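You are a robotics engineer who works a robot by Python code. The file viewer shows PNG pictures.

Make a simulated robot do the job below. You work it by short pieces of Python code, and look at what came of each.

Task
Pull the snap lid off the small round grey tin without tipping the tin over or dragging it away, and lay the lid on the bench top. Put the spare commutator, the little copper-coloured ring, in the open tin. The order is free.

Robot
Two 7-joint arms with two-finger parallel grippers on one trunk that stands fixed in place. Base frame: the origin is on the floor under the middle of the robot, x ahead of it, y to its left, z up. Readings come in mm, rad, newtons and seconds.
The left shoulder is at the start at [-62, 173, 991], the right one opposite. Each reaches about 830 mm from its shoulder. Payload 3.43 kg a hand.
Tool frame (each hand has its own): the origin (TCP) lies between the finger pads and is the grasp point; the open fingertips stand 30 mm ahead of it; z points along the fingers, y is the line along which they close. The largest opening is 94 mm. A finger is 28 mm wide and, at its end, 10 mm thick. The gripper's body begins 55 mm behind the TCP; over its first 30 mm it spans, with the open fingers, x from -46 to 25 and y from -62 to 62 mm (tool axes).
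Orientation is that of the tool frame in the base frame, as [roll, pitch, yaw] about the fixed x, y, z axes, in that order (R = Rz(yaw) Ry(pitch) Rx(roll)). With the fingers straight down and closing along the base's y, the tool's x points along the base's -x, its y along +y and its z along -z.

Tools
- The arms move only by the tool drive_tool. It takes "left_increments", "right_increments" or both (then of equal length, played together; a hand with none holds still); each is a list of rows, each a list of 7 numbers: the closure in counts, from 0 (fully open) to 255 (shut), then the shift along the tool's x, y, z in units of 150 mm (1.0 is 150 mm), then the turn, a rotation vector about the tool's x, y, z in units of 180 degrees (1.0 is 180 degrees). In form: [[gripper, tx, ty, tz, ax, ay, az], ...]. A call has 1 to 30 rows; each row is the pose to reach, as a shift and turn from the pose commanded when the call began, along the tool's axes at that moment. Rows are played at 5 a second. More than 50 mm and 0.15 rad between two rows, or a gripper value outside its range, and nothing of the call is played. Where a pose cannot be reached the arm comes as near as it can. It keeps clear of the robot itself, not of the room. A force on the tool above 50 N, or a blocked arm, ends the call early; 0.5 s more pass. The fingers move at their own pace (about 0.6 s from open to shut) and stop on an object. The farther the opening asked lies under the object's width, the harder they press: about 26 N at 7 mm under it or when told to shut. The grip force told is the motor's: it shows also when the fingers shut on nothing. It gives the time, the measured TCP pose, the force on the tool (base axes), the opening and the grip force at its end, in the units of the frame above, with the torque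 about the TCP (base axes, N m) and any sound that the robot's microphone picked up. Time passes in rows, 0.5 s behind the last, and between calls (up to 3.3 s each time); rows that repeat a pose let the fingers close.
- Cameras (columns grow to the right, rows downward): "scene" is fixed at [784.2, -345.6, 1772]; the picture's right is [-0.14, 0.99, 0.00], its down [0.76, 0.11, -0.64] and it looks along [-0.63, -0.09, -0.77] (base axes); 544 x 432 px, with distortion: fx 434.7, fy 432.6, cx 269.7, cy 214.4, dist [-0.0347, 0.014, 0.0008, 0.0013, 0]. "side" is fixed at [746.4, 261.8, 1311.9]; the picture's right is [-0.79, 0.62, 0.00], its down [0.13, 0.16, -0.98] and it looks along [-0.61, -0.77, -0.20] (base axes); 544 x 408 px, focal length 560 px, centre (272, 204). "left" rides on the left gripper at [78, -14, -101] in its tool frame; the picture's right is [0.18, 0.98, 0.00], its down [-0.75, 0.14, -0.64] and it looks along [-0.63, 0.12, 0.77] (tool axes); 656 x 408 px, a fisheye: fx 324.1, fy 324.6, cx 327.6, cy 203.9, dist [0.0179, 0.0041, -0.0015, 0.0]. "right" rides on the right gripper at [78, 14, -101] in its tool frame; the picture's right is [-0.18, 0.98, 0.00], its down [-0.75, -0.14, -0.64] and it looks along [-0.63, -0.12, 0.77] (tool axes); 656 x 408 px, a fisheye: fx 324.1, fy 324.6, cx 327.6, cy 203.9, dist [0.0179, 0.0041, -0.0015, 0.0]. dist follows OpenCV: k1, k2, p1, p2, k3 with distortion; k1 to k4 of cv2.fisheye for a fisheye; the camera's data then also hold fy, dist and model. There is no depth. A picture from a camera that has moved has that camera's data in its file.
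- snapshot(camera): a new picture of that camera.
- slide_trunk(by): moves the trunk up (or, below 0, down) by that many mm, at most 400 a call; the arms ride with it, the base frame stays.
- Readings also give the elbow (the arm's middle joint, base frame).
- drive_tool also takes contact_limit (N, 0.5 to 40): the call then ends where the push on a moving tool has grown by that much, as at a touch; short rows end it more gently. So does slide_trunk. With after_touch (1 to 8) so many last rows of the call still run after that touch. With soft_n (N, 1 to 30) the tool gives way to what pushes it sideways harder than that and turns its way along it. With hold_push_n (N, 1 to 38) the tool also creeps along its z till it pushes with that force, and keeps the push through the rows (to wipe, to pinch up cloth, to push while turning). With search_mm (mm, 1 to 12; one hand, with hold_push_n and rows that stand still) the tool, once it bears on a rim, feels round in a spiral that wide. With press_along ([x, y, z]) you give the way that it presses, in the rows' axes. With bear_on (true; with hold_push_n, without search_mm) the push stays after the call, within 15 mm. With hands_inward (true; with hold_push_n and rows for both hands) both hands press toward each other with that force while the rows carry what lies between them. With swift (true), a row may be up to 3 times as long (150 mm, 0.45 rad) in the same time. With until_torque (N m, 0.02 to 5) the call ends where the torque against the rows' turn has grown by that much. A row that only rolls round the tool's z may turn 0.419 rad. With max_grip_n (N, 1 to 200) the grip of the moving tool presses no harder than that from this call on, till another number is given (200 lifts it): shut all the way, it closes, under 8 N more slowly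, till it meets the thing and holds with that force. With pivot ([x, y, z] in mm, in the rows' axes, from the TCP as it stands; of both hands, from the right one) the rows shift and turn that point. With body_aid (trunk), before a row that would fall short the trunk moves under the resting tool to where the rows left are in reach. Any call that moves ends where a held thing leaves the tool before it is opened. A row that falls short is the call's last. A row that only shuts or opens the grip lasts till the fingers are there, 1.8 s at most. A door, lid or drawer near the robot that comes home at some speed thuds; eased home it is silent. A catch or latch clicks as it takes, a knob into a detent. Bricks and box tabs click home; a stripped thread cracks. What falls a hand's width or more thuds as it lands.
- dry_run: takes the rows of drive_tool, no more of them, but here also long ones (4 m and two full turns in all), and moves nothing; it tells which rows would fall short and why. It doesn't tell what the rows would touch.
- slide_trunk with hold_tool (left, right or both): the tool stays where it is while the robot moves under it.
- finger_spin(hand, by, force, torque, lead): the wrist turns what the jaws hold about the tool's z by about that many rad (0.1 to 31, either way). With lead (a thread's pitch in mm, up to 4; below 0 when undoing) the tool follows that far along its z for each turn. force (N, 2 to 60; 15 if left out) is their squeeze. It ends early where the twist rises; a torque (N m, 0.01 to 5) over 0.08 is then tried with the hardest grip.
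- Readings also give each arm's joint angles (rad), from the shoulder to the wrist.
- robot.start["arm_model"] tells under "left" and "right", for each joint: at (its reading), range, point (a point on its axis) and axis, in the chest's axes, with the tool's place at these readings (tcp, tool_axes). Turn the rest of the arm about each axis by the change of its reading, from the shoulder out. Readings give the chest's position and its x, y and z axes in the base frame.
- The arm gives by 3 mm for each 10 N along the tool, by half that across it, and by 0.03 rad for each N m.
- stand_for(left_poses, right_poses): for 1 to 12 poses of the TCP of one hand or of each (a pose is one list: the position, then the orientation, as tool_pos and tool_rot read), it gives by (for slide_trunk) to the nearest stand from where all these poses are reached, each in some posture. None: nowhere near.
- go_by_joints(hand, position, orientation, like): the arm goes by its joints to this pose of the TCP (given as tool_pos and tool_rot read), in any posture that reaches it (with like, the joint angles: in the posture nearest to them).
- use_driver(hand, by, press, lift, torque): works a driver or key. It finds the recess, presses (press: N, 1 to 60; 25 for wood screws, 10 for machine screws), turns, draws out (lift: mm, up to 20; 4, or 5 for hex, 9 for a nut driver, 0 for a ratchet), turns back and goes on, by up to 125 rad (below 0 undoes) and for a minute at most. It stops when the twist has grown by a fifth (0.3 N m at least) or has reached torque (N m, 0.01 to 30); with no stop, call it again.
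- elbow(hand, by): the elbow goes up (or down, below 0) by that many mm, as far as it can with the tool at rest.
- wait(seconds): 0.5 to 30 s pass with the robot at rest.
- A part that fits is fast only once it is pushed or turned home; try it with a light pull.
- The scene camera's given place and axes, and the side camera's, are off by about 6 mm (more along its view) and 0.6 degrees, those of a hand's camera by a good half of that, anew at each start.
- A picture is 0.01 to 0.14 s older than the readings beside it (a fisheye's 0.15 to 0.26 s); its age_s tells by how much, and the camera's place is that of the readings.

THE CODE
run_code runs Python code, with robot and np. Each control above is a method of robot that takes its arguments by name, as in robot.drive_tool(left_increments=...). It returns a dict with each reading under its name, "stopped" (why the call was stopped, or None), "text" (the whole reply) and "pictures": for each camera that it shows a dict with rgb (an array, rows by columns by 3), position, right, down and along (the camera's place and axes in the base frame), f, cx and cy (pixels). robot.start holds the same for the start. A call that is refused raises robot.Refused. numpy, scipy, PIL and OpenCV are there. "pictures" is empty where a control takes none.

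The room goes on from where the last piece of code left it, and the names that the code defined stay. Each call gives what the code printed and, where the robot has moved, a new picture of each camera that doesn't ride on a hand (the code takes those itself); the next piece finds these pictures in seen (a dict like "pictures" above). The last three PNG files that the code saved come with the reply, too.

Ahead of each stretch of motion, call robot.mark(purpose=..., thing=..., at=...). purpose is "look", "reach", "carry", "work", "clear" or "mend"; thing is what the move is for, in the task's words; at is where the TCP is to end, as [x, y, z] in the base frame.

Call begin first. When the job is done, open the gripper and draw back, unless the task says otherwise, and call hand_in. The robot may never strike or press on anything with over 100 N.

Request:
begin()

```text
The code runs in /workdir/runs/start0.
t: 0.0
left_tool_pos: [294.1, -46.7, 1141.8]
left_tool_rot: [-3.141, 0.001, -3.141]
left_ft_force: [-0.3, -0.1, 0.4]
left_wrist_torque: [0.03, 0.02, 0.03]
left_opening: 93.8
left_gripper_force: 0.1
left_joint angles: [-0.859, 0.396, 0.002, 1.222, -0.346, 1.686, 0.82]
left_elbow: [87.7, 159.6, 1277.0]
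right_tool_pos: [234.8, -278.0, 1241.8]
right_tool_rot: [3.141, -0.001, 3.141]
right_ft_force: [-0.5, -0.5, -0.2]
right_wrist_torque: [-0.01, -0.01, -0.02]
right_opening: 94.0
right_gripper_force: 0.1
right_joint angles: [0.248, -0.148, 0.431, 1.19, -0.333, 1.97, 0.007]
right_elbow: [-24.5, -267.1, 1297.8]
trunk travel left (down, up): [-268.0, 67.0]
chest position: [-91.6, 0.1, 995.1]
chest axes: [[0.9884, -0.0002, -0.152], [0.0002, 1.0, 0.0], [0.152, 0.0, 0.9884]]
at 0 s; pictures: scene, side
```

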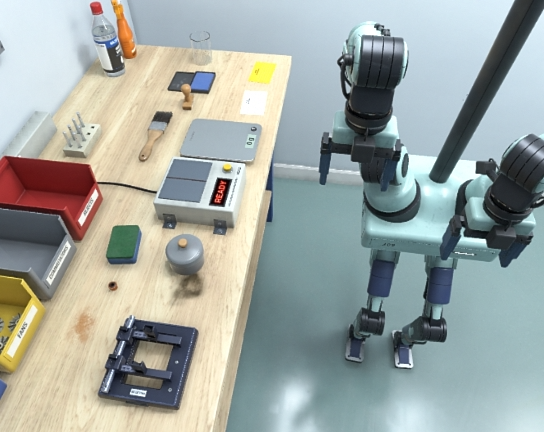

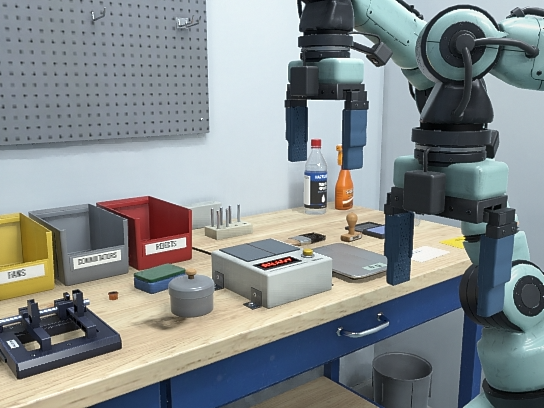

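```python
import cv2, numpy as np
from PIL import Image
print(robot.start.keys())
for k,v in robot.start.items():
    if k not in('pictures','text'): print(k,v)
P=robot.start['pictures']
for c in P:
    print(c,{k:v for k,v in P[c].items() if k!='rgb'})
def crop(p,box,s,name):
    im=p['rgb'] if isinstance(p,dict) else p
    x0,y0,x1,y1=box
    c=cv2.resize(np.ascontiguousarray(im[y0:y1,x0:x1]),None,fx=s,fy=s,interpolation=cv2.INTER_CUBIC)
    Image.fromarray(c).save(name)
crop(P['scene'],(90,210,230,320),8,'a.png')
crop(P['side'],(95,245,245,345),8,'b.png')
```

```text
dict_keys(['stopped', 'text', 't', 'left_tool_pos', 'left_tool_rot', 'left_ft_force', 'left_wrist_torque', 'left_opening', 'left_gripper_force', 'left_joint angles', 'left_elbow', 'right_tool_pos', 'right_tool_rot', 'right_ft_force', 'right_wrist_torque', 'right_opening', 'right_gripper_force', 'right_joint angles', 'right_elbow', 'trunk travel left (down, up)', 'chest position', 'chest axes', 'pictures', 'arm_model'])
stopped None
t 0.0
left_tool_pos [294.1, -46.7, 1141.8]
left_tool_rot [-3.141, 0.001, -3.141]
left_ft_force [-0.3, -0.1, 0.4]
left_wrist_torque [0.03, 0.02, 0.03]
left_opening 93.8
left_gripper_force 0.1
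left_joint angles [-0.859, 0.396, 0.002, 1.222, -0.346, 1.686, 0.82]
left_elbow [87.7, 159.6, 1277.0]
right_tool_pos [234.8, -278.0, 1241.8]
right_tool_rot [3.141, -0.001, 3.141]
right_ft_force [-0.5, -0.5, -0.2]
right_wrist_torque [-0.01, -0.01, -0.02]
right_opening 94.0
right_gripper_force 0.1
right_joint angles [0.248, -0.148, 0.431, 1.19, -0.333, 1.97, 0.007]
right_elbow [-24.5, -267.1, 1297.8]
trunk travel left (down, up) [-268.0, 67.0]
chest position [-91.6, 0.1, 995.1]
chest axes [[0.9884, -0.0002, -0.152], [0.0002, 1.0, 0.0], [0.152, 0.0, 0.9884]]
arm_model {'left': {'at': [-0.85888, 0.39619, 0.00122, 1.22103, -0.34592, 1.68529, 0.82083], 'range': [[-2.25147, 2.25147], [-1.46608, 2.05949], [-2.56563, 2.56563], [0.03491, 2.56563], [-2.86234, 2.86234], [-2.00713, 2.00713], [-3.00197, 3.00197]], 'point': [[30.0, 119.2, -148.5], [30.0, 173.4, 0.0], [54.4, 177.5, 93.5], [132.6, 158.9, 307.3], [195.8, 100.7, 361.7], [327.7, -46.4, 405.4], [338.3, -46.5, 336.2]], 'axis': [[0.0, 0.3429, 0.9394], [0.7571, 0.6137, -0.224], [-0.2521, -0.0419, -0.9668], [0.7579, 0.6127, -0.2242], [-0.6517, 0.7271, -0.2161], [0.7234, 0.6814, 0.1113], [-0.1522, 0.0001, 0.9884]], 'slides': [False, False, False, False, False, False, False], 'tcp': [358.9, -46.5, 202.8], 'tool_axes': [[-0.9884, 0.0002, -0.1522], [0.0002, 1.0, 0.0], [0.1522, -0.0001, -0.9884]]}, 'right': {'at': [0.24871, -0.14835, 0.43162, 1.19014, -0.33388, 1.97083, 0.00646], 'range': [[-2.25147, 2.25147], [-1.46608, 2.05949], [-2.56563, 2.56563], [0.03491, 2.56563], [-2.86234, 2.86234], [-2.00713, 2.00713], [-3.00197, 3.00197]], 'point': [[30.0, -119.2, -148.5], [30.0, -173.4, 0.0], [16.1, -202.9, 91.1], [18.4, -267.2, 310.3], [81.8, -278.5, 388.9], [254.0, -277.6, 495.2], [264.7, -277.5, 426.0]], 'axis': [[0.0, 0.3429, -0.9394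], [0.2461, 0.9105, 0.3324], [-0.1433, -0.305, 0.9415], [-0.1775, 0.9438, 0.2787], [0.8508, 0.0048, 0.5256], [-0.0056, 1.0, -0.0001], [0.1527, 0.0008, -0.9883]], 'slides': [False, False, False, False, False, False, False], 'tcp': [285.3, -277.4, 292.6], 'tool_axes': [[-0.9883, 0.0009, -0.1527], [0.0007, 1.0, 0.0009], [0.1527, 0.0008, -0.9883]]}}
scene {'position': array([ 784.2, -345.6, 1772. ]), 'right': array([-0.1385,  0.9904,  0.    ]), 'down': array([ 0.7634,  0.1068, -0.637 ]), 'along': array([-0.6308, -0.0882, -0.7709]), 'f': 434.7, 'cx': 269.7, 'cy': 214.4, 'fy': 432.6, 'dist': array([-0.0347,  0.014 ,  0.0008,  0.0013,  0.    ]), 'model': 'radial', 'age_s': 0.115}
right {'position': array([ 156.5, -262.7, 1342. ]), 'right': array([0.1845, 0.9828, 0.0013]), 'down': array([ 0.7528, -0.1422,  0.6427]), 'along': array([ 0.6319, -0.1176, -0.7661]), 'f': 324.1, 'cx': 327.6, 'cy': 203.9, 'fy': 324.6, 'dist': array([ 0.0179,  0.0041, -0.0015,  0.    ]), 'model': 'fisheye', 'age_s': 0.2}
left {'position': array([ 216.8,  -61.8, 1242.6]), 'right': array([-1.825e-01,  9.832e-01,  7.000e-04]), 'down': array([0.7536, 0.1394, 0.6423]), 'along': array([ 0.6314,  0.1177, -0.7665]), 'f': 324.1, 'cx': 327.6, 'cy': 203.9, 'fy': 324.6, 'dist': array([ 0.0179,  0.0041, -0.0015,  0.    ]), 'model': 'fisheye', 'age_s': 0.172}
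side {'position': array([ 746.4,  261.8, 1311.9]), 'right': array([-0.7852,  0.6192,  0.    ]), 'down': array([ 0.1257,  0.1593, -0.9792]), 'along': array([-0.6063, -0.7689, -0.2029]), 'f': 560.5, 'cx': 272.0, 'cy': 204.0, 'age_s': 0.055}
at 0 s; pictures: a.png, b.png
```

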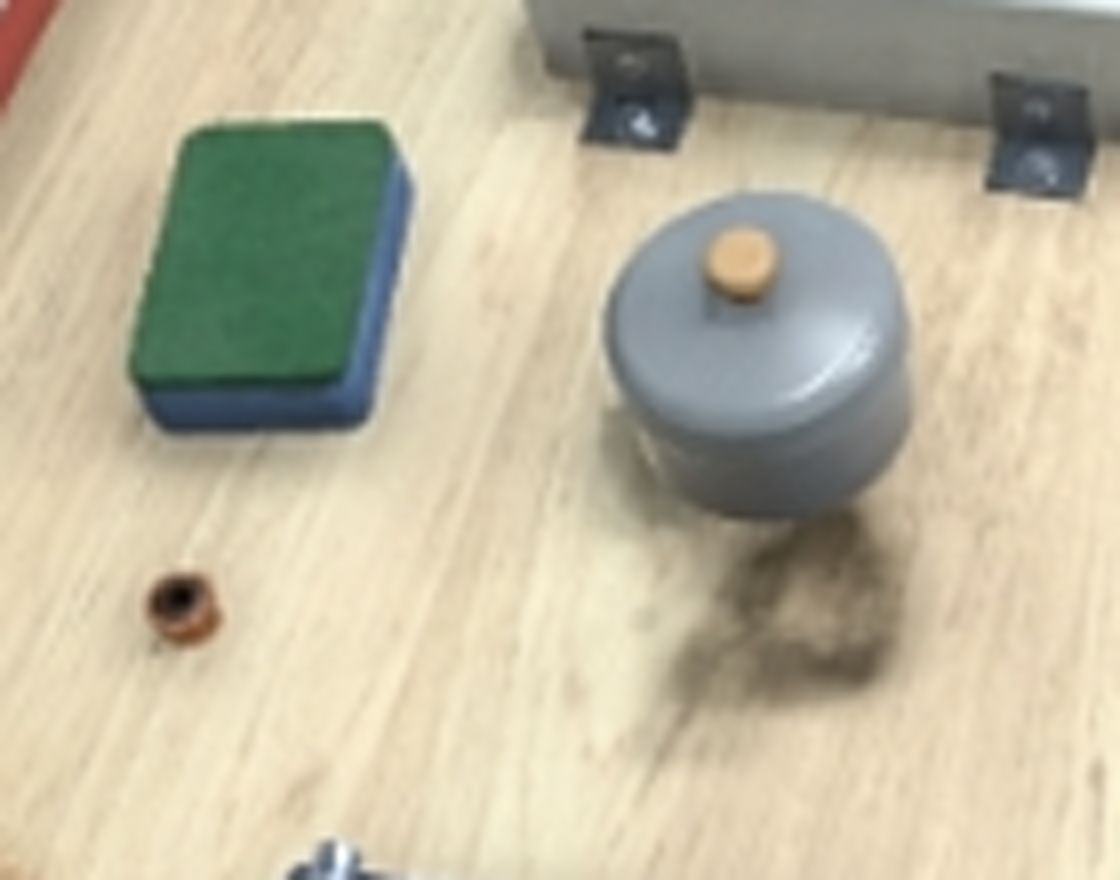

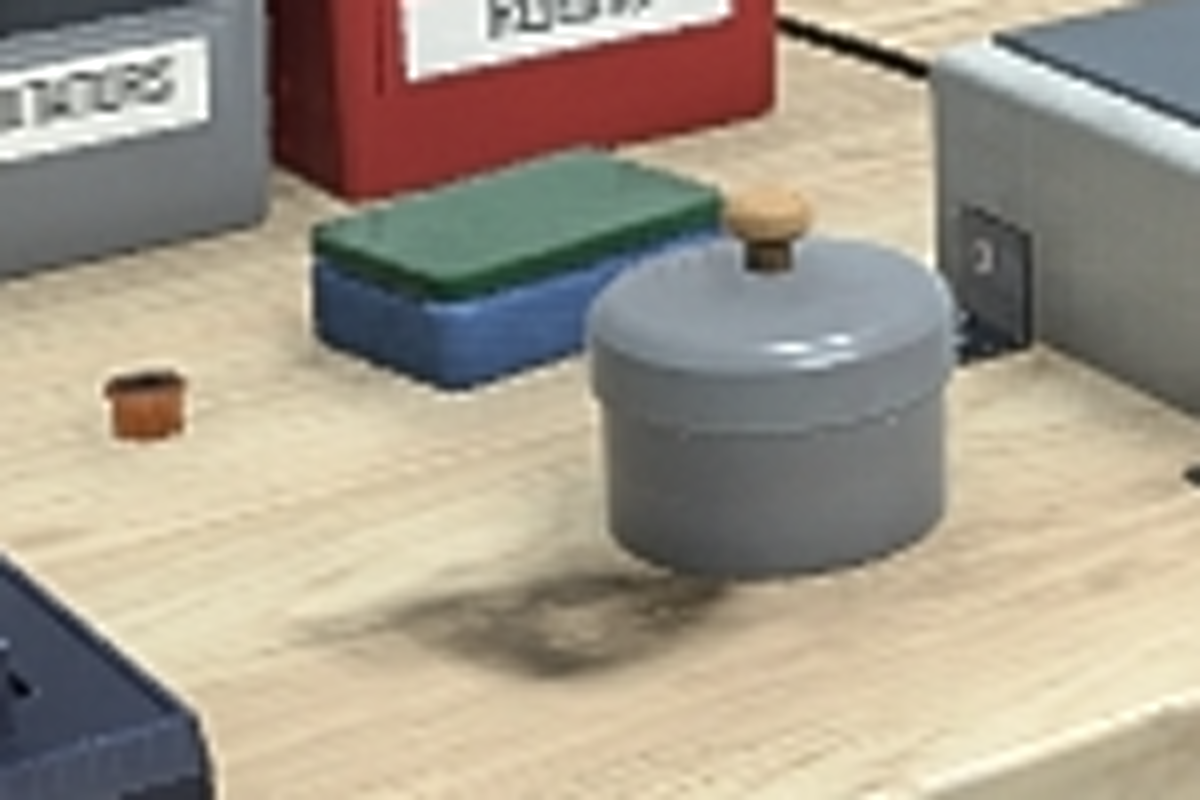

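```python
from scipy.spatial.transform import Rotation as Rot
from scipy.optimize import least_squares
np.set_printoptions(precision=3,suppress=True)
def K(p): return np.array([[p['f'],0,p['cx']],[0,p.get('fy',p['f']),p['cy']],[0,0,1.]])
def CR(p): return np.array([p['right'],p['down'],p['along']],float)
def ray(p,u,v):
    pt=np.array([[[u,v]]],float)
    m=p.get('model')
    if m=='fisheye': n=cv2.fisheye.undistortPoints(pt,K(p),np.array(p['dist'],float))[0,0]
    elif m: n=cv2.undistortPoints(pt,K(p),np.array(p['dist'],float))[0,0]
    else: n=np.array([(u-p['cx'])/p['f'],(v-p['cy'])/p['f']])
    d=CR(p).T@np.array([n[0],n[1],1]); return np.array(p['position'],float),d/np.linalg.norm(d)
def proj(p,X):
    X=np.atleast_2d(np.array(X,float)); c=(X-p['position'])@CR(p).T
    m=p.get('model')
    if m=='fisheye':
        r=np.hypot(c[:,0],c[:,1]); th=np.arctan2(r,c[:,2]); k=p['dist']
        td=th*(1+k[0]*th**2+k[1]*th**4+k[2]*th**6+k[3]*th**8)
        return np.c_[p['cx']+p['f']*td*c[:,0]/r,p['cy']+p['fy']*td*c[:,1]/r]
    d=np.array(p['dist'],float) if m else np.zeros(5)
    return cv2.projectPoints(c,np.zeros(3),np.zeros(3),K(p),d)[0][:,0]
def tri(*rs):
    A=np.zeros((3,3));b=np.zeros(3)
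    for o,d in rs:
        M=np.eye(3)-np.outer(d,d);A+=M;b+=M@o
    X=np.linalg.solve(A,b)
    return X,[round(float(np.linalg.norm(np.cross(X-o,d))),1) for o,d in rs]
def onz(p,u,v,z):
    o,d=ray(p,u,v);return o+d*(z-o[2])/d[2]
S,D=P['scene'],P['side']
def a(u,v): return (90+(u+.5)/8-.5,210+(v+.5)/8-.5)
def b(u,v): return (95+(u+.5)/8-.5,245+(v+.5)/8-.5)
print('knob',tri(ray(S,*a(741,263)),ray(D,*b(768,213))))
print('ring top',tri(ray(S,*a(182,597)),ray(D,*b(146,381))))
print('lid c',tri(ray(S,*a(756,314)),ray(D,*b(772,315))))
print('sponge',tri(ray(S,*a(343,375)),ray(D,*b(447,282))))
print('sponge',tri(ray(S,*a(135,375)),ray(D,*b(312,231))))
print('sponge bot',tri(ray(S,*a(365,428)),ray(D,*b(455,390))))
crop(S,(0,0,544,432),2.5,'a.png');crop(D,(0,0,544,408),2.5,'b.png')
Image.fromarray(np.vstack([P['left']['rgb'],P['right']['rgb']])).save('c.png')
```

```text
knob (array([ 243.2  , -621.426,  975.529]), [1.4, 1.4])
ring top (array([ 336.693, -770.606,  911.656]), [1.7, 1.7])
lid c (array([ 243.205, -620.99 ,  950.466]), [1.4, 1.4])
sponge (array([ 268.185, -741.616,  930.668]), [1.3, 1.3])
sponge (array([ 276.592, -802.675,  929.842]), [1.6, 1.6])
sponge bot (array([ 267.136, -742.561,  901.048]), [1.1, 1.1])
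at 0 s; pictures: a.png, b.png, c.png
```

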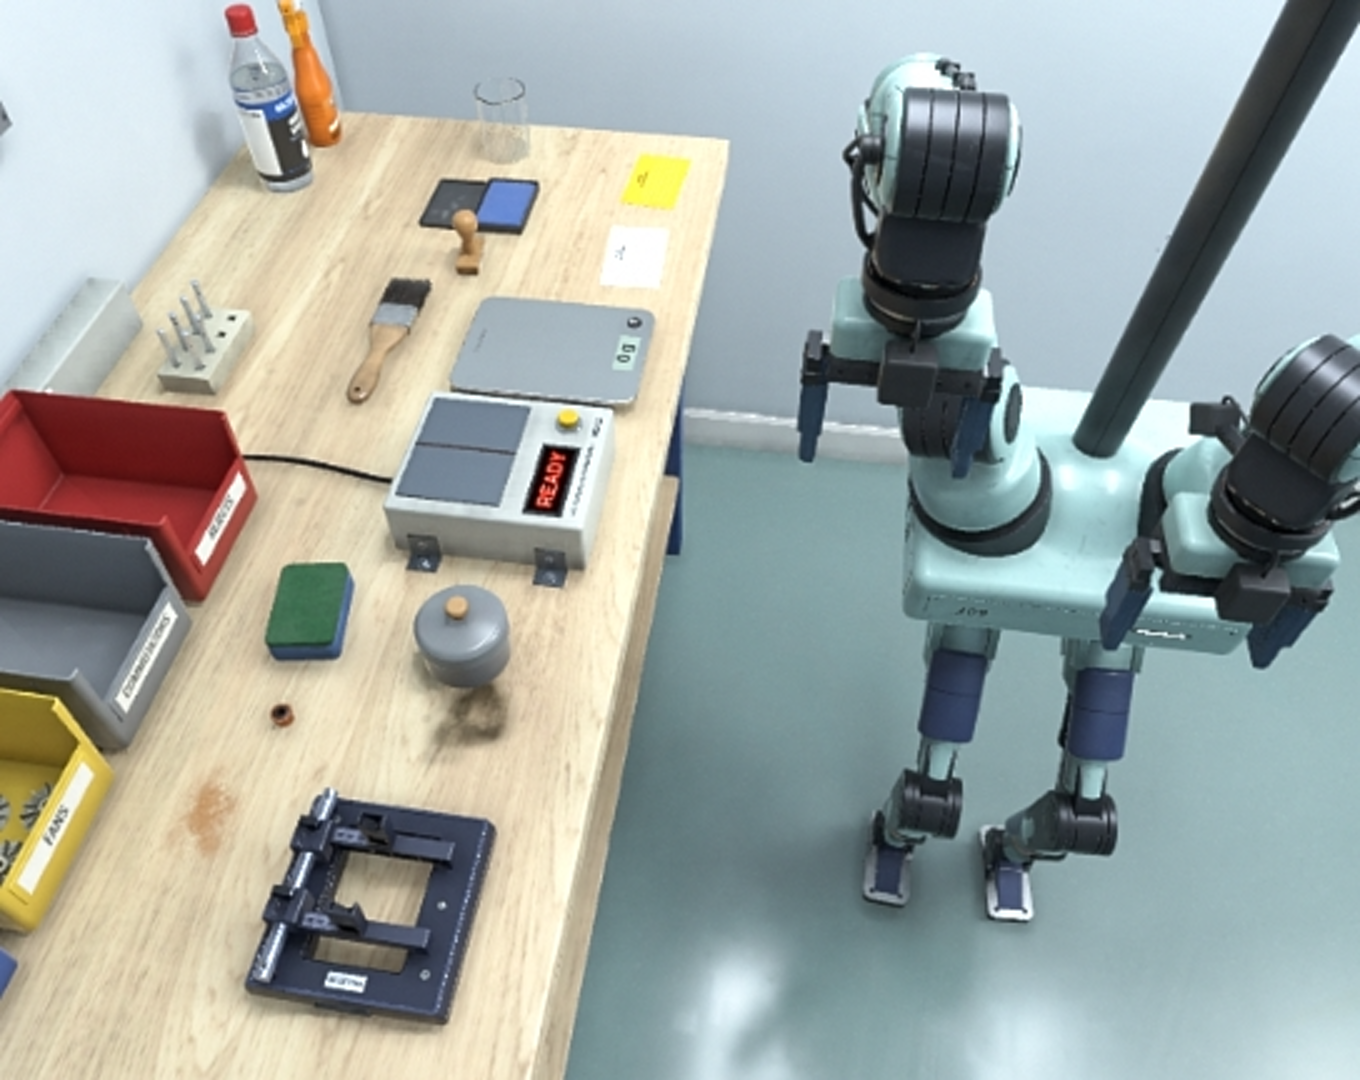

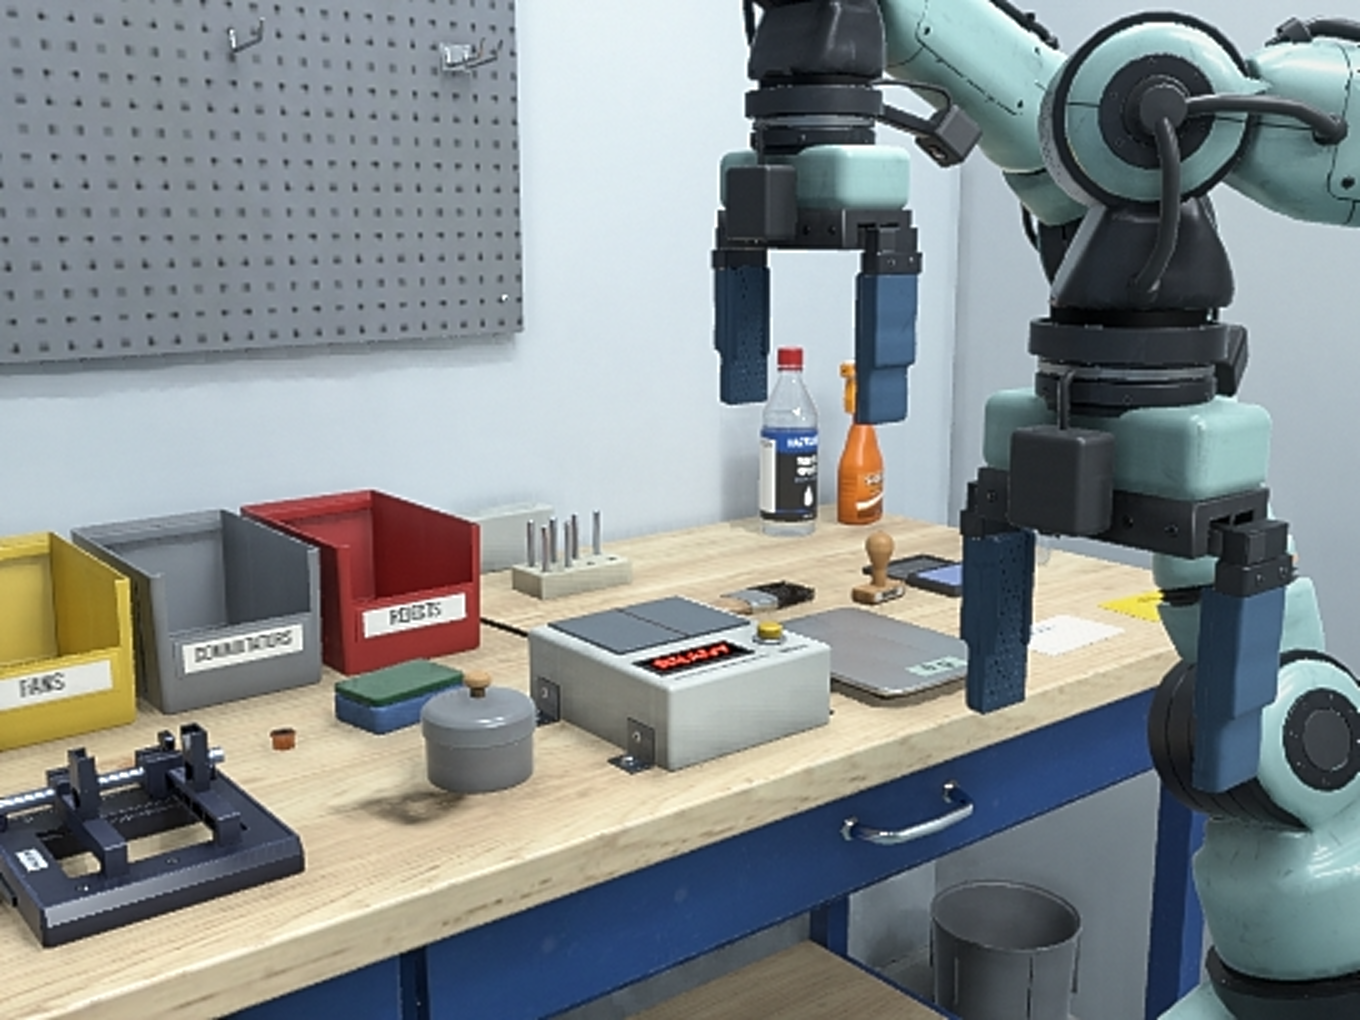

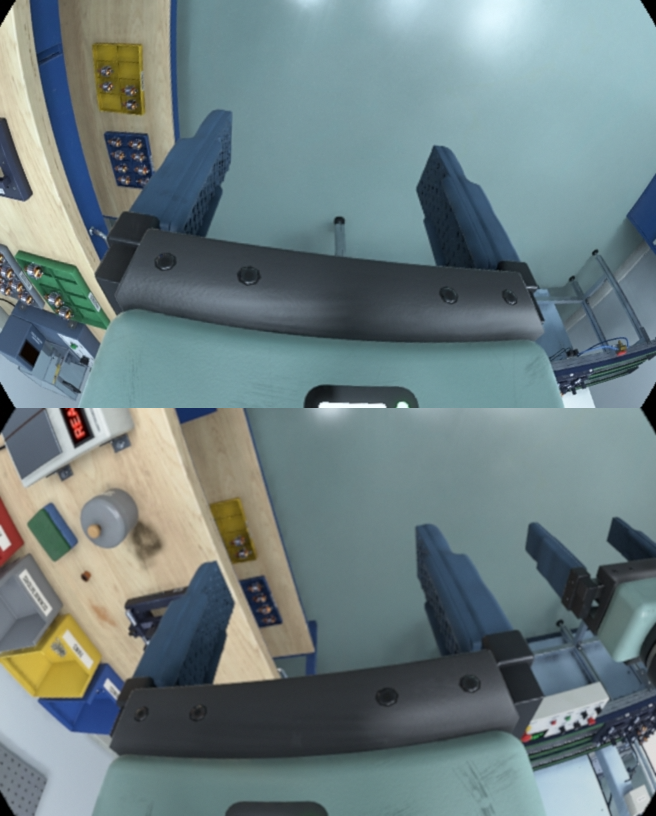

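```python
def A(u,v): return ((u+.5)/2.5-.5,(v+.5)/2.5-.5)
for n,uv,z in [('edge1',(535,1070),900),('edge2',(650,540),900),('edge3',(729,141),900),('tester bot R',(585,568),900),('tester bot L',(395,547),900),('brk',(565,585),900),('brk',(533,583),900),('brk2',(436,571),900),('jig',(495,824),920),('jig',(335,798),920),('jig',(445,1015),920),('graybin',(125,750),900),('graybin',(190,620),900),('red',(200,600),900),('sponge',(350,563),930),('sponge',(284,565),930),('stain',(472,720),900)]:
    print(n,onz(S,*A(*uv),z))
print('tester top corner',tri(ray(S,*A(588,530)),ray(D,*A(668,684))))
print('tester top corner L',tri(ray(S,*A(387,508)),ray(D,*A(530,630))))
print('tester bot corner',tri(ray(S,*A(585,568)),ray(D,*A(670,770))))
print('jig corner',tri(ray(S,*A(494,822)),ray(D,*A(300,839))))
print('jig post',tri(ray(S,*A(372,820)),ray(D,*A(194,730))))
def Rz_y(z,x):
    z=np.array(z,float);z/=np.linalg.norm(z);x=np.array(x,float);x-=z*(x@z);x/=np.linalg.norm(x)
    return np.c_[x,np.cross(z,x),z]
def rpy(R): return Rot.from_matrix(R).as_euler('xyz')
def dirv(az,el): 
    az,el=np.radians([az,el]);return np.array([np.cos(az)*np.cos(el),np.sin(az)*np.cos(el),-np.sin(el)])
for el in (0,10,20,30,45):
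  for back in (0,15):
    for z in (920,975):
        d=dirv(-69,el);R=Rz_y(d,[0,0,1]);p=np.array([243,-621,z])-back*d
        try:
            r=robot.stand_for(left_poses=[list(p)+list(rpy(R))]);print(el,back,z,r['text'])
        except Exception as e: print(e)
```

```text
edge1 [ 596.855 -477.188  900.   ]
edge2 [  78.624 -470.468  900.   ]
edge3 [-708.528 -472.699  900.   ]
tester bot R [ 124.37  -530.294  900.   ]
tester bot L [ 124.483 -730.799  900.   ]
brk [ 148.526 -546.064  900.   ]
brk [ 150.521 -578.508  900.   ]
brk2 [ 149.219 -679.778  900.   ]
jig [ 417.896 -548.917  920.   ]
jig [ 414.282 -689.937  920.   ]
jig [ 573.137 -549.305  920.   ]
graybin [ 387.82  -902.955  900.   ]
graybin [ 242.65  -904.413  900.   ]
red [ 217.929 -904.702  900.   ]
sponge [ 173.169 -755.727  930.   ]
sponge [ 184.721 -820.06   930.   ]
stain [ 312.78  -599.139  900.   ]
tester top corner (array([ 139.39 , -520.461,  976.986]), [2.1, 2.1])
tester top corner L (array([ 132.328, -722.996,  969.614]), [1.7, 1.7])
tester bot corner (array([ 130.121, -529.949,  904.069]), [2.3, 2.3])
jig corner (array([ 417.916, -549.729,  922.203]), [0.7, 0.7])
jig post (array([ 454.393, -630.498,  980.574]), [0.0, 0.0])
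solution.py:74: UserWarning: Gimbal lock detected. Setting third angle to zero since it is not possible to uniquely determine all angles.
0 0 920 by: None
0 0 975 by: None
0 15 920 by: None
0 15 975 by: None
10 0 920 by: None
10 0 975 by: None
10 15 920 by: None
10 15 975 by: None
20 0 920 by: None
20 0 975 by: None
20 15 920 by: None
20 15 975 by: None
30 0 920 by: None
30 0 975 by: None
30 15 920 by: None
30 15 975 by: None
45 0 920 by: None
45 0 975 by: None
45 15 920 by: None
45 15 975 by: None
at 0 s; pictures: scene, side
```

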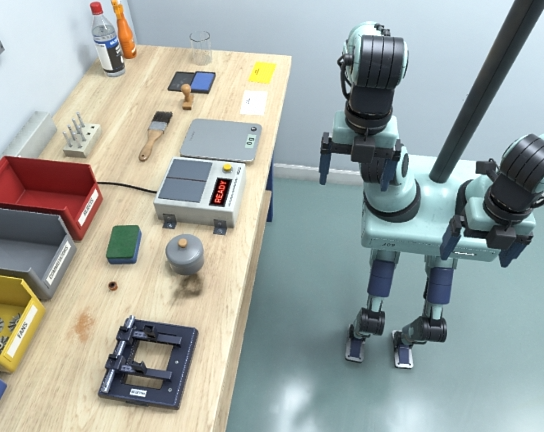

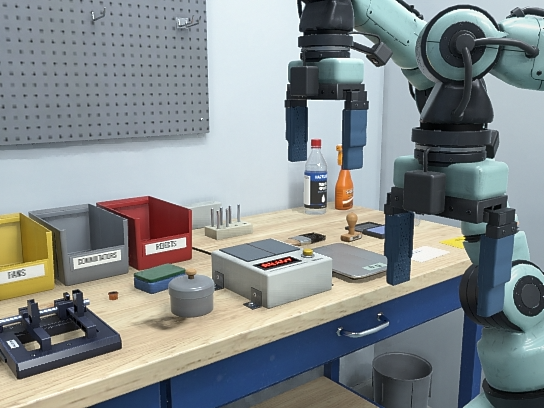

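```python
import warnings,time;warnings.filterwarnings('ignore')
AM=robot.start['arm_model']
def fk(h,q,cp=None,ca=None):
    m=AM[h];cp=np.array(robot.start['chest position'] if cp is None else cp);ca=np.array(robot.start['chest axes'] if ca is None else ca).T
    R=np.eye(3);t=np.zeros(3);pts=[]
    for i in range(7):
        p=np.array(m['point'][i]);ax=np.array(m['axis'][i]);ax=ax/np.linalg.norm(ax)
        pts.append(cp+ca@(R@p+t))
        Ri=Rot.from_rotvec(ax*(q[i]-m['at'][i])).as_matrix()
        t=R@(p-Ri@p)+t;R=R@Ri
    return cp+ca@(R@np.array(m['tcp'])+t),ca@R@np.array(m['tool_axes']).T,np.array(pts)
for h in('left','right'):
    print(fk(h,robot.start[h+'_joint angles']))
from scipy.optimize import minimize
rg=np.array(AM['left']['range'])
for tgt in ([243,-621,920],[243,-621,975]):
    r=minimize(lambda q:np.linalg.norm(fk('left',q)[0]-tgt),robot.start['left_joint angles'],bounds=rg)
    print(r.fun,r.x,fk('left',r.x))
t0=time.time()
for az in (-69,-80):
 for el in (0,15):
  for back in (30,45,60,80,110):
    for z in (930,):
        d=dirv(az,el);R=Rz_y(d,[0,0.01,1]);p=np.array([243,-621,z])-back*dirv(az,0)
        r=robot.stand_for(left_poses=[list(p)+list(rpy(R))]);print(az,el,back,z,r['text'])
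print(time.time()-t0)
```

```text
(array([ 293.52 ,  -46.528, 1140.898]), array([[-1.   ,  0.002, -0.001],
       [ 0.002,  1.   ,  0.001],
       [ 0.001,  0.001, -1.   ]]), array([[ -84.496,  119.294,  843.763],
       [ -61.913,  173.494,  990.54 ],
       [ -23.597,  177.601, 1079.252],
       [  86.137,  158.994, 1278.715],
       [ 156.816,  100.694, 1322.836],
       [ 293.647,  -46.587, 1345.89 ],
       [ 293.548,  -46.633, 1275.882]]))
(array([ 235.071, -277.2  , 1240.875]), array([[-1.   ,  0.001,  0.001],
       [ 0.001,  1.   ,  0.002],
       [-0.001,  0.002, -1.   ]]), array([[ -84.544, -119.106,  843.763],
       [ -61.983, -173.306,  990.54 ],
       [ -61.851, -202.822, 1082.69 ],
       [ -26.204, -267.16 , 1298.975],
       [  48.416, -278.478, 1367.014],
       [ 234.787, -277.606, 1445.882],
       [ 234.893, -277.436, 1375.859]]))
24.899492460304554 [-1.15   1.815  0.177  0.229  0.001 -0.119  0.805] (array([ 234.109, -597.833,  922.056]), array([[-0.9  ,  0.252,  0.357],
       [-0.319,  0.181, -0.93 ],
       [-0.299, -0.951, -0.083]]), array([[ -84.496,  119.294,  843.763],
       [ -61.915,  173.494,  990.54 ],
       [ -22.88 ,   85.016,  992.06 ],
       [  53.861, -128.25 ,  963.763],
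       [  99.777, -218.005,  977.054],
       [ 160.948, -407.093,  938.972],
       [ 185.867, -472.264,  933.242]]))
22.12449518623072 [-1.168  1.753  0.188  0.229  0.001 -0.119  0.805] (array([ 235.074, -600.348,  975.403]), array([[-0.894,  0.271,  0.358],
       [-0.337,  0.123, -0.934],
       [-0.297, -0.955, -0.019]]), array([[ -84.496,  119.294,  843.763],
       [ -61.915,  173.494,  990.54 ],
       [ -22.954,   85.308,  998.259],
       [  54.239, -129.233,  984.633],
       [  99.849, -217.964, 1004.31 ],
       [ 161.674, -408.987,  979.128],
       [ 186.674, -474.367,  977.903]]))
-69 0 30 930 by: None
-69 0 45 930 by: None
-69 0 60 930 by: 0.0
-69 0 80 930 by: 0.0
-69 0 110 930 by: 0.0
-69 15 30 930 by: None
-69 15 45 930 by: None
-69 15 60 930 by: None
-69 15 80 930 by: 0.0
-69 15 110 930 by: 0.0
-80 0 30 930 by: None
-80 0 45 930 by: None
-80 0 60 930 by: None
-80 0 80 930 by: 0.0
-80 0 110 930 by: 0.0
-80 15 30 930 by: None
-80 15 45 930 by: None
-80 15 60 930 by: None
-80 15 80 930 by: 0.0
-80 15 110 930 by: 0.0
2.3670103549957275
at 0 s; pictures: scene, side
```

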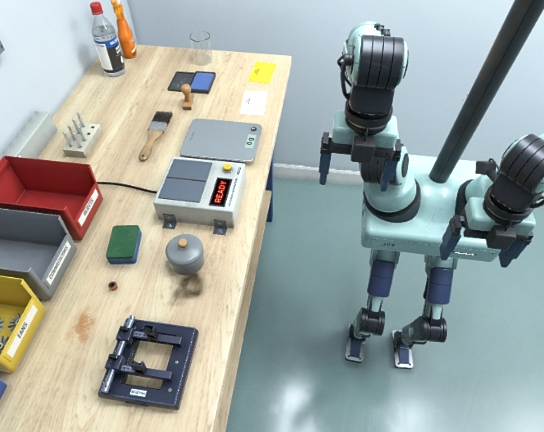

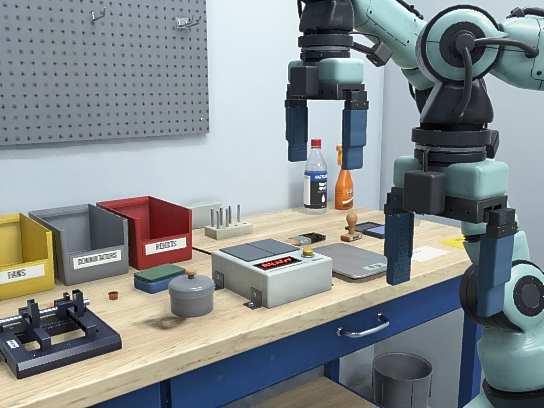

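```python
def sf(h,p,R):
    return robot.stand_for(**{h+'_poses':[[float(x) for x in list(p)+list(rpy(R))]]})['by']
# forward reach map
for z in (1050,990,930,870,800,730):
    out=[]
    for x in (720,740,760,780,800,840,880,920,960,1000,1050,1100):
        out.append((x,sf('left',[x,173,z],Rz_y([1,0,0],[0,0.01,1]))))
    print(z,out)
for az in (-69,-73,-77):
  for el in (0,5):
    for up in (1,-1):
      for z in (925,975):
        out=[]
        for back in (10,20,25,30,35,40,45,50,60):
            d=dirv(az,el);R=Rz_y(d,[0,0.01,up]);p=np.array([243,-621,z])-back*dirv(az,0)
            out.append((back,sf('left',p,R)))
        print(az,el,up,z,[o for o in out if o[1] is not None])
```

```text
1050 [(720, 0.0), (740, None), (760, None), (780, None), (800, None), (840, None), (880, None), (920, None), (960, None), (1000, None), (1050, None), (1100, None)]
990 [(720, 0.0), (740, None), (760, None), (780, None), (800, None), (840, None), (880, None), (920, None), (960, None), (1000, None), (1050, None), (1100, None)]
930 [(720, 0.0), (740, None), (760, None), (780, None), (800, None), (840, None), (880, None), (920, None), (960, None), (1000, None), (1050, None), (1100, None)]
870 [(720, 0.0), (740, None), (760, None), (780, None), (800, None), (840, None), (880, None), (920, None), (960, None), (1000, None), (1050, None), (1100, None)]
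800 [(720, -200.0), (740, None), (760, None), (780, None), (800, None), (840, None), (880, None), (920, None), (960, None), (1000, None), (1050, None), (1100, None)]
730 [(720, -200.0), (740, None), (760, None), (780, None), (800, None), (840, None), (880, None), (920, None), (960, None), (1000, None), (1050, None), (1100, None)]
-69 0 1 925 [(60, 0.0)]
-69 0 1 975 [(60, 0.0)]
-69 0 -1 925 [(60, 0.0)]
-69 0 -1 975 [(60, 0.0)]
-69 5 1 925 [(60, 0.0)]
-69 5 1 975 [(60, 0.0)]
-69 5 -1 925 [(60, 0.0)]
-69 5 -1 975 [(60, 0.0)]
-73 0 1 925 [(60, 0.0)]
-73 0 1 975 [(60, 0.0)]
-73 0 -1 925 [(60, 0.0)]
-73 0 -1 975 [(60, 0.0)]
-73 5 1 925 [(60, 0.0)]
-73 5 1 975 [(60, 0.0)]
-73 5 -1 925 [(60, 0.0)]
-73 5 -1 975 [(60, 0.0)]
-77 0 1 925 []
-77 0 1 975 [(60, 0.0)]
-77 0 -1 925 []
-77 0 -1 975 [(60, 0.0)]
-77 5 1 925 [(60, 0.0)]
-77 5 1 975 [(60, 0.0)]
-77 5 -1 925 [(60, 0.0)]
-77 5 -1 975 [(60, 0.0)]
at 0 s; pictures: scene, side
```

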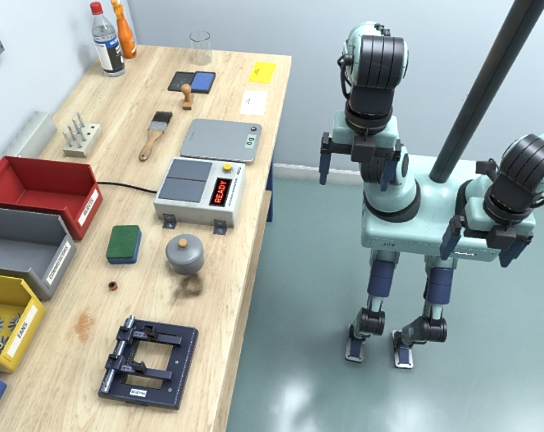

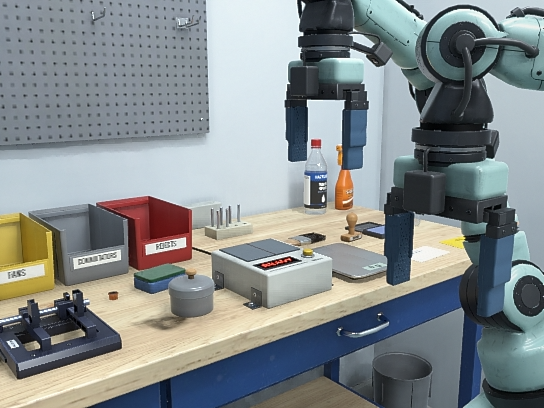

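```python
cur={h:(np.array(robot.start[h+'_tool_pos']),Rot.from_euler('xyz',robot.start[h+'_tool_rot']).as_matrix()) for h in('left','right')}
def row(h,g,p,R):
    p0,R0=cur[h]
    return [float(g)]+[float(x) for x in R0.T@(np.array(p,float)-p0)/150]+[float(x) for x in Rot.from_matrix(R0.T@R).as_rotvec()/np.pi]
T=np.array([243,-621,0.])
for up in (-1,1):
    d=dirv(-69,4);R=Rz_y(d,[0,0,up])
    rows=[row('left',0,[300,-300,1020],Rz_y(dirv(-60,20),[0,0,up]))]+[row('left',0,T+[0,0,925]-bk*d,R) for bk in (150,80,60,50,40,30,25,20,10,0)]
    r=robot.dry_run(left_increments=rows);print(r)
```

```text
{'stopped': None, 'text': 'left hand would fall short: row 9, 10, 11 (row 9: the arm is stretched; short by 4.0 mm and 0.0 rad; no clear posture reaches the last pose from here; with body_aid the robot looks for a place from which the rows are in reach)', 'left hand would fall short': 'row 9, 10, 11 (row 9: the arm is stretched; short by 4.0 mm and 0.0 rad; no clear posture reaches the last pose from here; with body_aid the robot looks for a place from which the rows are in reach)', 'pictures': {}}
{'stopped': None, 'text': 'left hand would fall short: row 9, 10, 11 (row 9: the arm is stretched; short by 4.0 mm and 0.0 rad; no clear posture reaches the last pose from here; with body_aid the robot looks for a place from which the rows are in reach)', 'left hand would fall short': 'row 9, 10, 11 (row 9: the arm is stretched; short by 4.0 mm and 0.0 rad; no clear posture reaches the last pose from here; with body_aid the robot looks for a place from which the rows are in reach)', 'pictures': {}}
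at 0 s; pictures: scene, side
```

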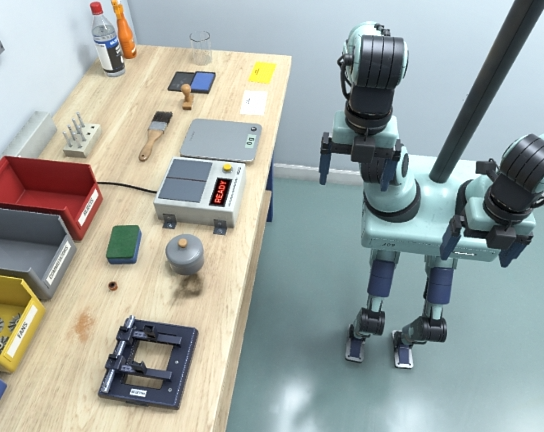

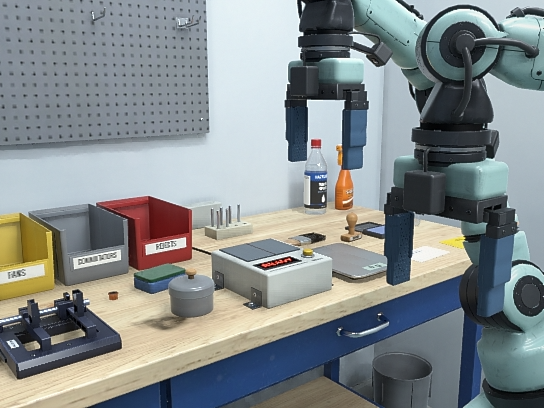

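```python
def circ(c,r,z,n=90):
    t=np.linspace(0,2*np.pi,n);return np.c_[c[0]+r*np.cos(t),c[1]+r*np.sin(t),np.full(n,z)]
def over(p,box,s,curves,name=None):
    x0,y0,x1,y1=box
    c=cv2.resize(np.ascontiguousarray(p['rgb'][y0:y1,x0:x1]),None,fx=s,fy=s,interpolation=cv2.INTER_CUBIC)
    for X in curves:
        uv=(proj(p,X)-[x0,y0]+.5)*s-.5
        if len(uv)==1: cv2.circle(c,tuple(int(x) for x in uv[0]),3,(255,0,0),-1)
        else: cv2.polylines(c,[np.round(uv).astype(np.int32)],False,(255,0,0),1)
    if name: Image.fromarray(c).save(name)
    return c
c0=[243.2,-621.2]
cs=[circ(c0,40.5,901),circ(c0,43.5,938),circ(c0,43.5,950),circ(c0,10.5,975.5)]
Image.fromarray(np.hstack([over(S,(155,222,215,287),10,cs),over(D,(161,260,221,325),10,cs)])).save('a.png')
over(P['right'],(20,40,180,200),6,cs+[circ([336.7,-770.6],9,912)],'b.png')
crop(D,(370,130,544,330),5,'c.png')
from scipy.spatial.transform import RotationSpline,Slerp
from scipy.interpolate import CubicSpline,PchipInterpolator
grip={'left':0,'right':0}
def ease(n,a=0.25):
    t=np.linspace(0,1,2001);v=np.minimum(1,np.minimum(t,1-t)/a+0.05);s=np.cumsum(v);s=(s-s[0])/(s[-1]-s[0])
    return np.interp(np.arange(1,n+1)/n,t,s)
from math import comb
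def bez(h,ctrl,R,n,g=None,rspan=(0,1),gspan=(0,1),start=None):
    p0,R0=start or cur[h];C=np.array([p0]+[np.array(c,float) for c in ctrl]);k=len(C)-1
    sl=Slerp([0,1],Rot.from_matrix([R0,R]));g0=grip[h];g=g0 if g is None else g;out=[]
    for s in ease(n):
        p=sum(comb(k,i)*s**i*(1-s)**(k-i)*C[i] for i in range(k+1))
        u=np.clip((s-rspan[0])/(rspan[1]-rspan[0]),0,1);w=np.clip((s-gspan[0])/(gspan[1]-gspan[0]),0,1)
        out.append((g0+(g-g0)*w,p,sl(u).as_matrix()))
    return out
def rows(h,path): return [row(h,*x) for x in path]
def steps(h,path):
    ps=[cur[h]]+[(x[1],x[2]) for x in path]
    return round(max(np.linalg.norm(b_[0]-a_[0]) for a_,b_ in zip(ps,ps[1:])),1),round(max(Rot.from_matrix(a_[1].T@b_[1]).magnitude() for a_,b_ in zip(ps,ps[1:])),3)
def dry(**paths):
    print({h:steps(h,p) for h,p in paths.items()})
    print(robot.dry_run(**{h+'_increments':rows(h,p) for h,p in paths.items()})['text'])
def G(mm): return 255*(1-mm/94)
dL=dirv(-74,20);RL=Rz_y(dL,[0,0,1]);hL=dirv(-74,0)
RK=Rz_y([0,0,-1],dirv(-100,0))
preL=T+[0,0,965]-125*hL
pl=bez('left',[[310,-250,1090],preL-90*dL+[20,0,0],preL],RL,24)
pr=bez('right',[[240,-480,1230],[243,-615,1140],[243,-618,1065]],RK,24,g=G(50))
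dry(left=pl,right=pr)
pl2=pl+[(0,T+[0,0,929]-bk*hL,RL) for bk in (60,45,40,35,35)]
pr2=pr+[(G(50),np.array([243,-621,z]),RK) for z in (1040,1020,1000,995,1040)]
dry(left=pl2,right=pr2)
```

```text
{'left': (np.float64(32.2), 0.114), 'right': (np.float64(28.5), 0.075)}
every row is in reach
{'left': (np.float64(74.3), 0.114), 'right': (np.float64(45.0), 0.075)}
every row is in reach
at 0 s; pictures: scene, side, a.png, b.png, c.png
```

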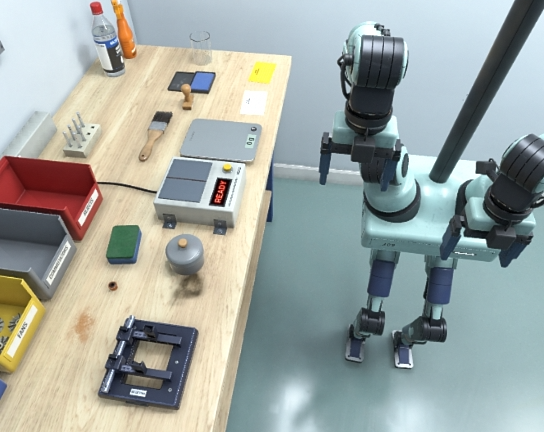

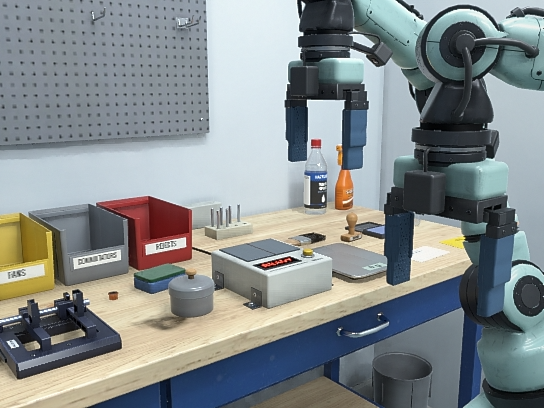

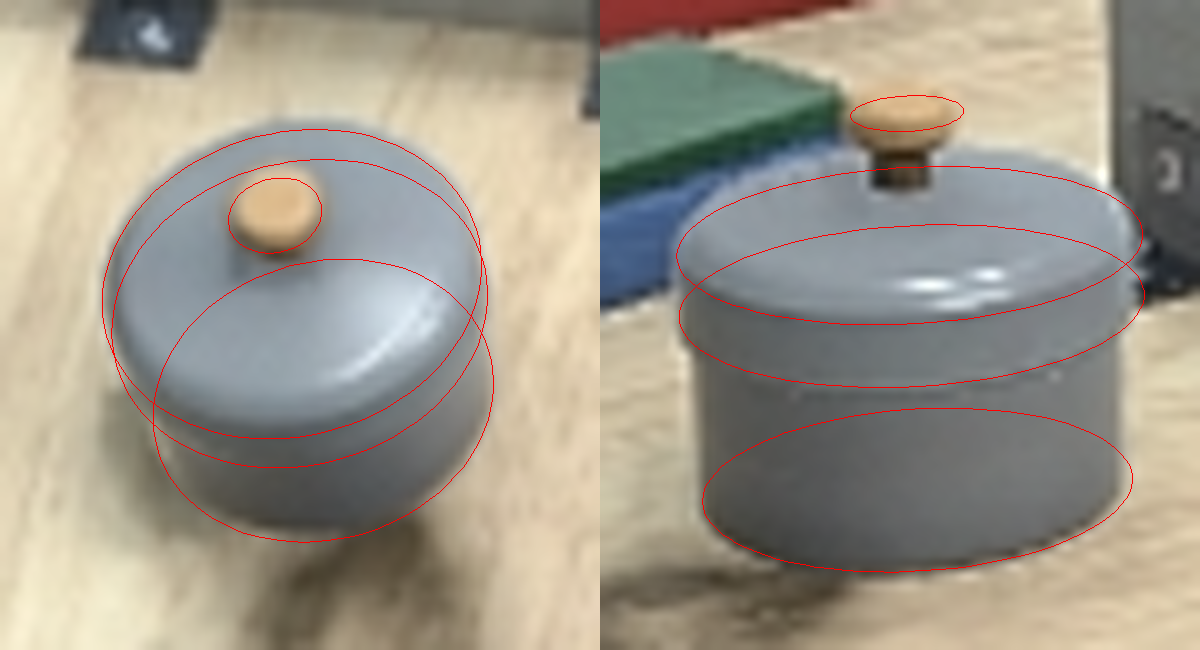

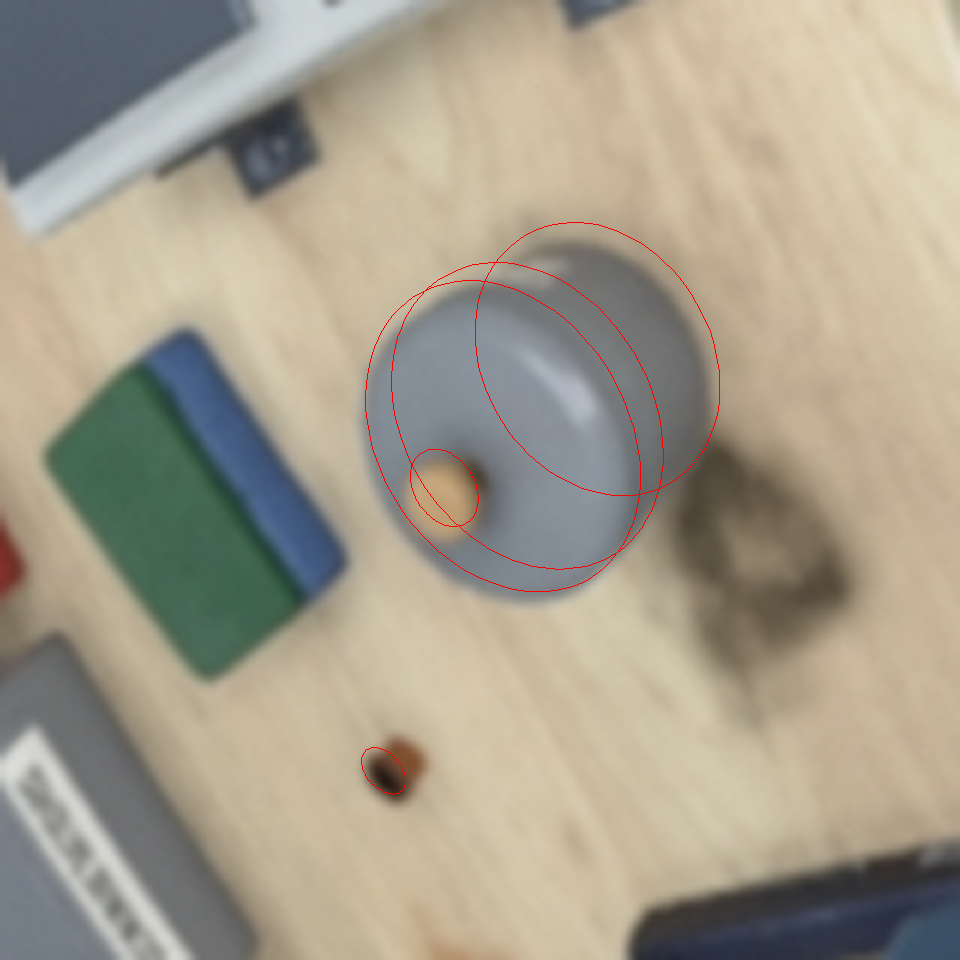

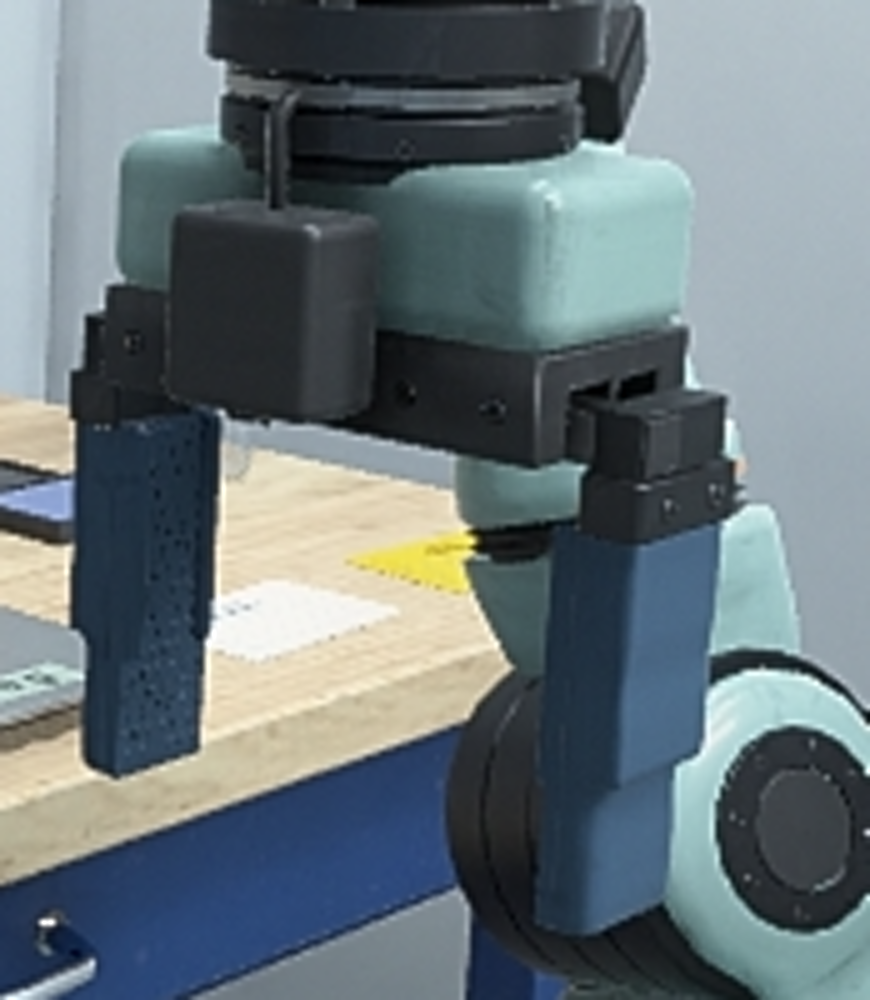

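```python
def Rtilt(az,phi): return Rz_y(dirv(az,90-phi),dirv(az,0))
RING=np.array([338,-770,900.])
for az,phi in((-90,40),(-80,35),(-70,33)):
    RR=Rtilt(az,phi);tcp=RING+[0,0,10]-25*RR[:,2]
    seq=pr[3::4]+[(G(50),np.array([243,-621,996]),RK),(255,np.array([243,-610,1050]),RK),(255,np.array([345,-555,1040]),RK),(255,np.array([345,-555,958]),RK),(G(45),np.array([345,-555,1020]),RK),(G(45),tcp-70*RR[:,2],RR),(G(45),tcp,RR),(255,tcp-70*RR[:,2]+[0,0,30],RR),(255,np.array([243,-600,1020]),Rtilt(az,15)),(255,np.array([243,-610,940]),Rtilt(az,15))]
    dry(right=seq)
def go(**kw):
    paths={h:kw.pop(h) for h in('left','right') if h in kw}
    r=robot.drive_tool(**{h+'_increments':rows(h,p) for h,p in paths.items()},**kw)
    for h,p in paths.items():
        grip[h]=p[-1][0]
        cur[h]=meas(r,h) if r['stopped'] else (np.array(p[-1][1],float),p[-1][2])
    print(r['text']);return r
def meas(r,h): return np.array(r[h+'_tool_pos'],float),Rot.from_euler('xyz',r[h+'_tool_rot']).as_matrix()
```

```text
{'right': (np.float64(158.5), 0.719)}
every row is in reach
{'right': (np.float64(165.3), 0.701)}
every row is in reach
{'right': (np.float64(170.9), 0.773)}
every row is in reach
at 0 s; pictures: scene, side
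```

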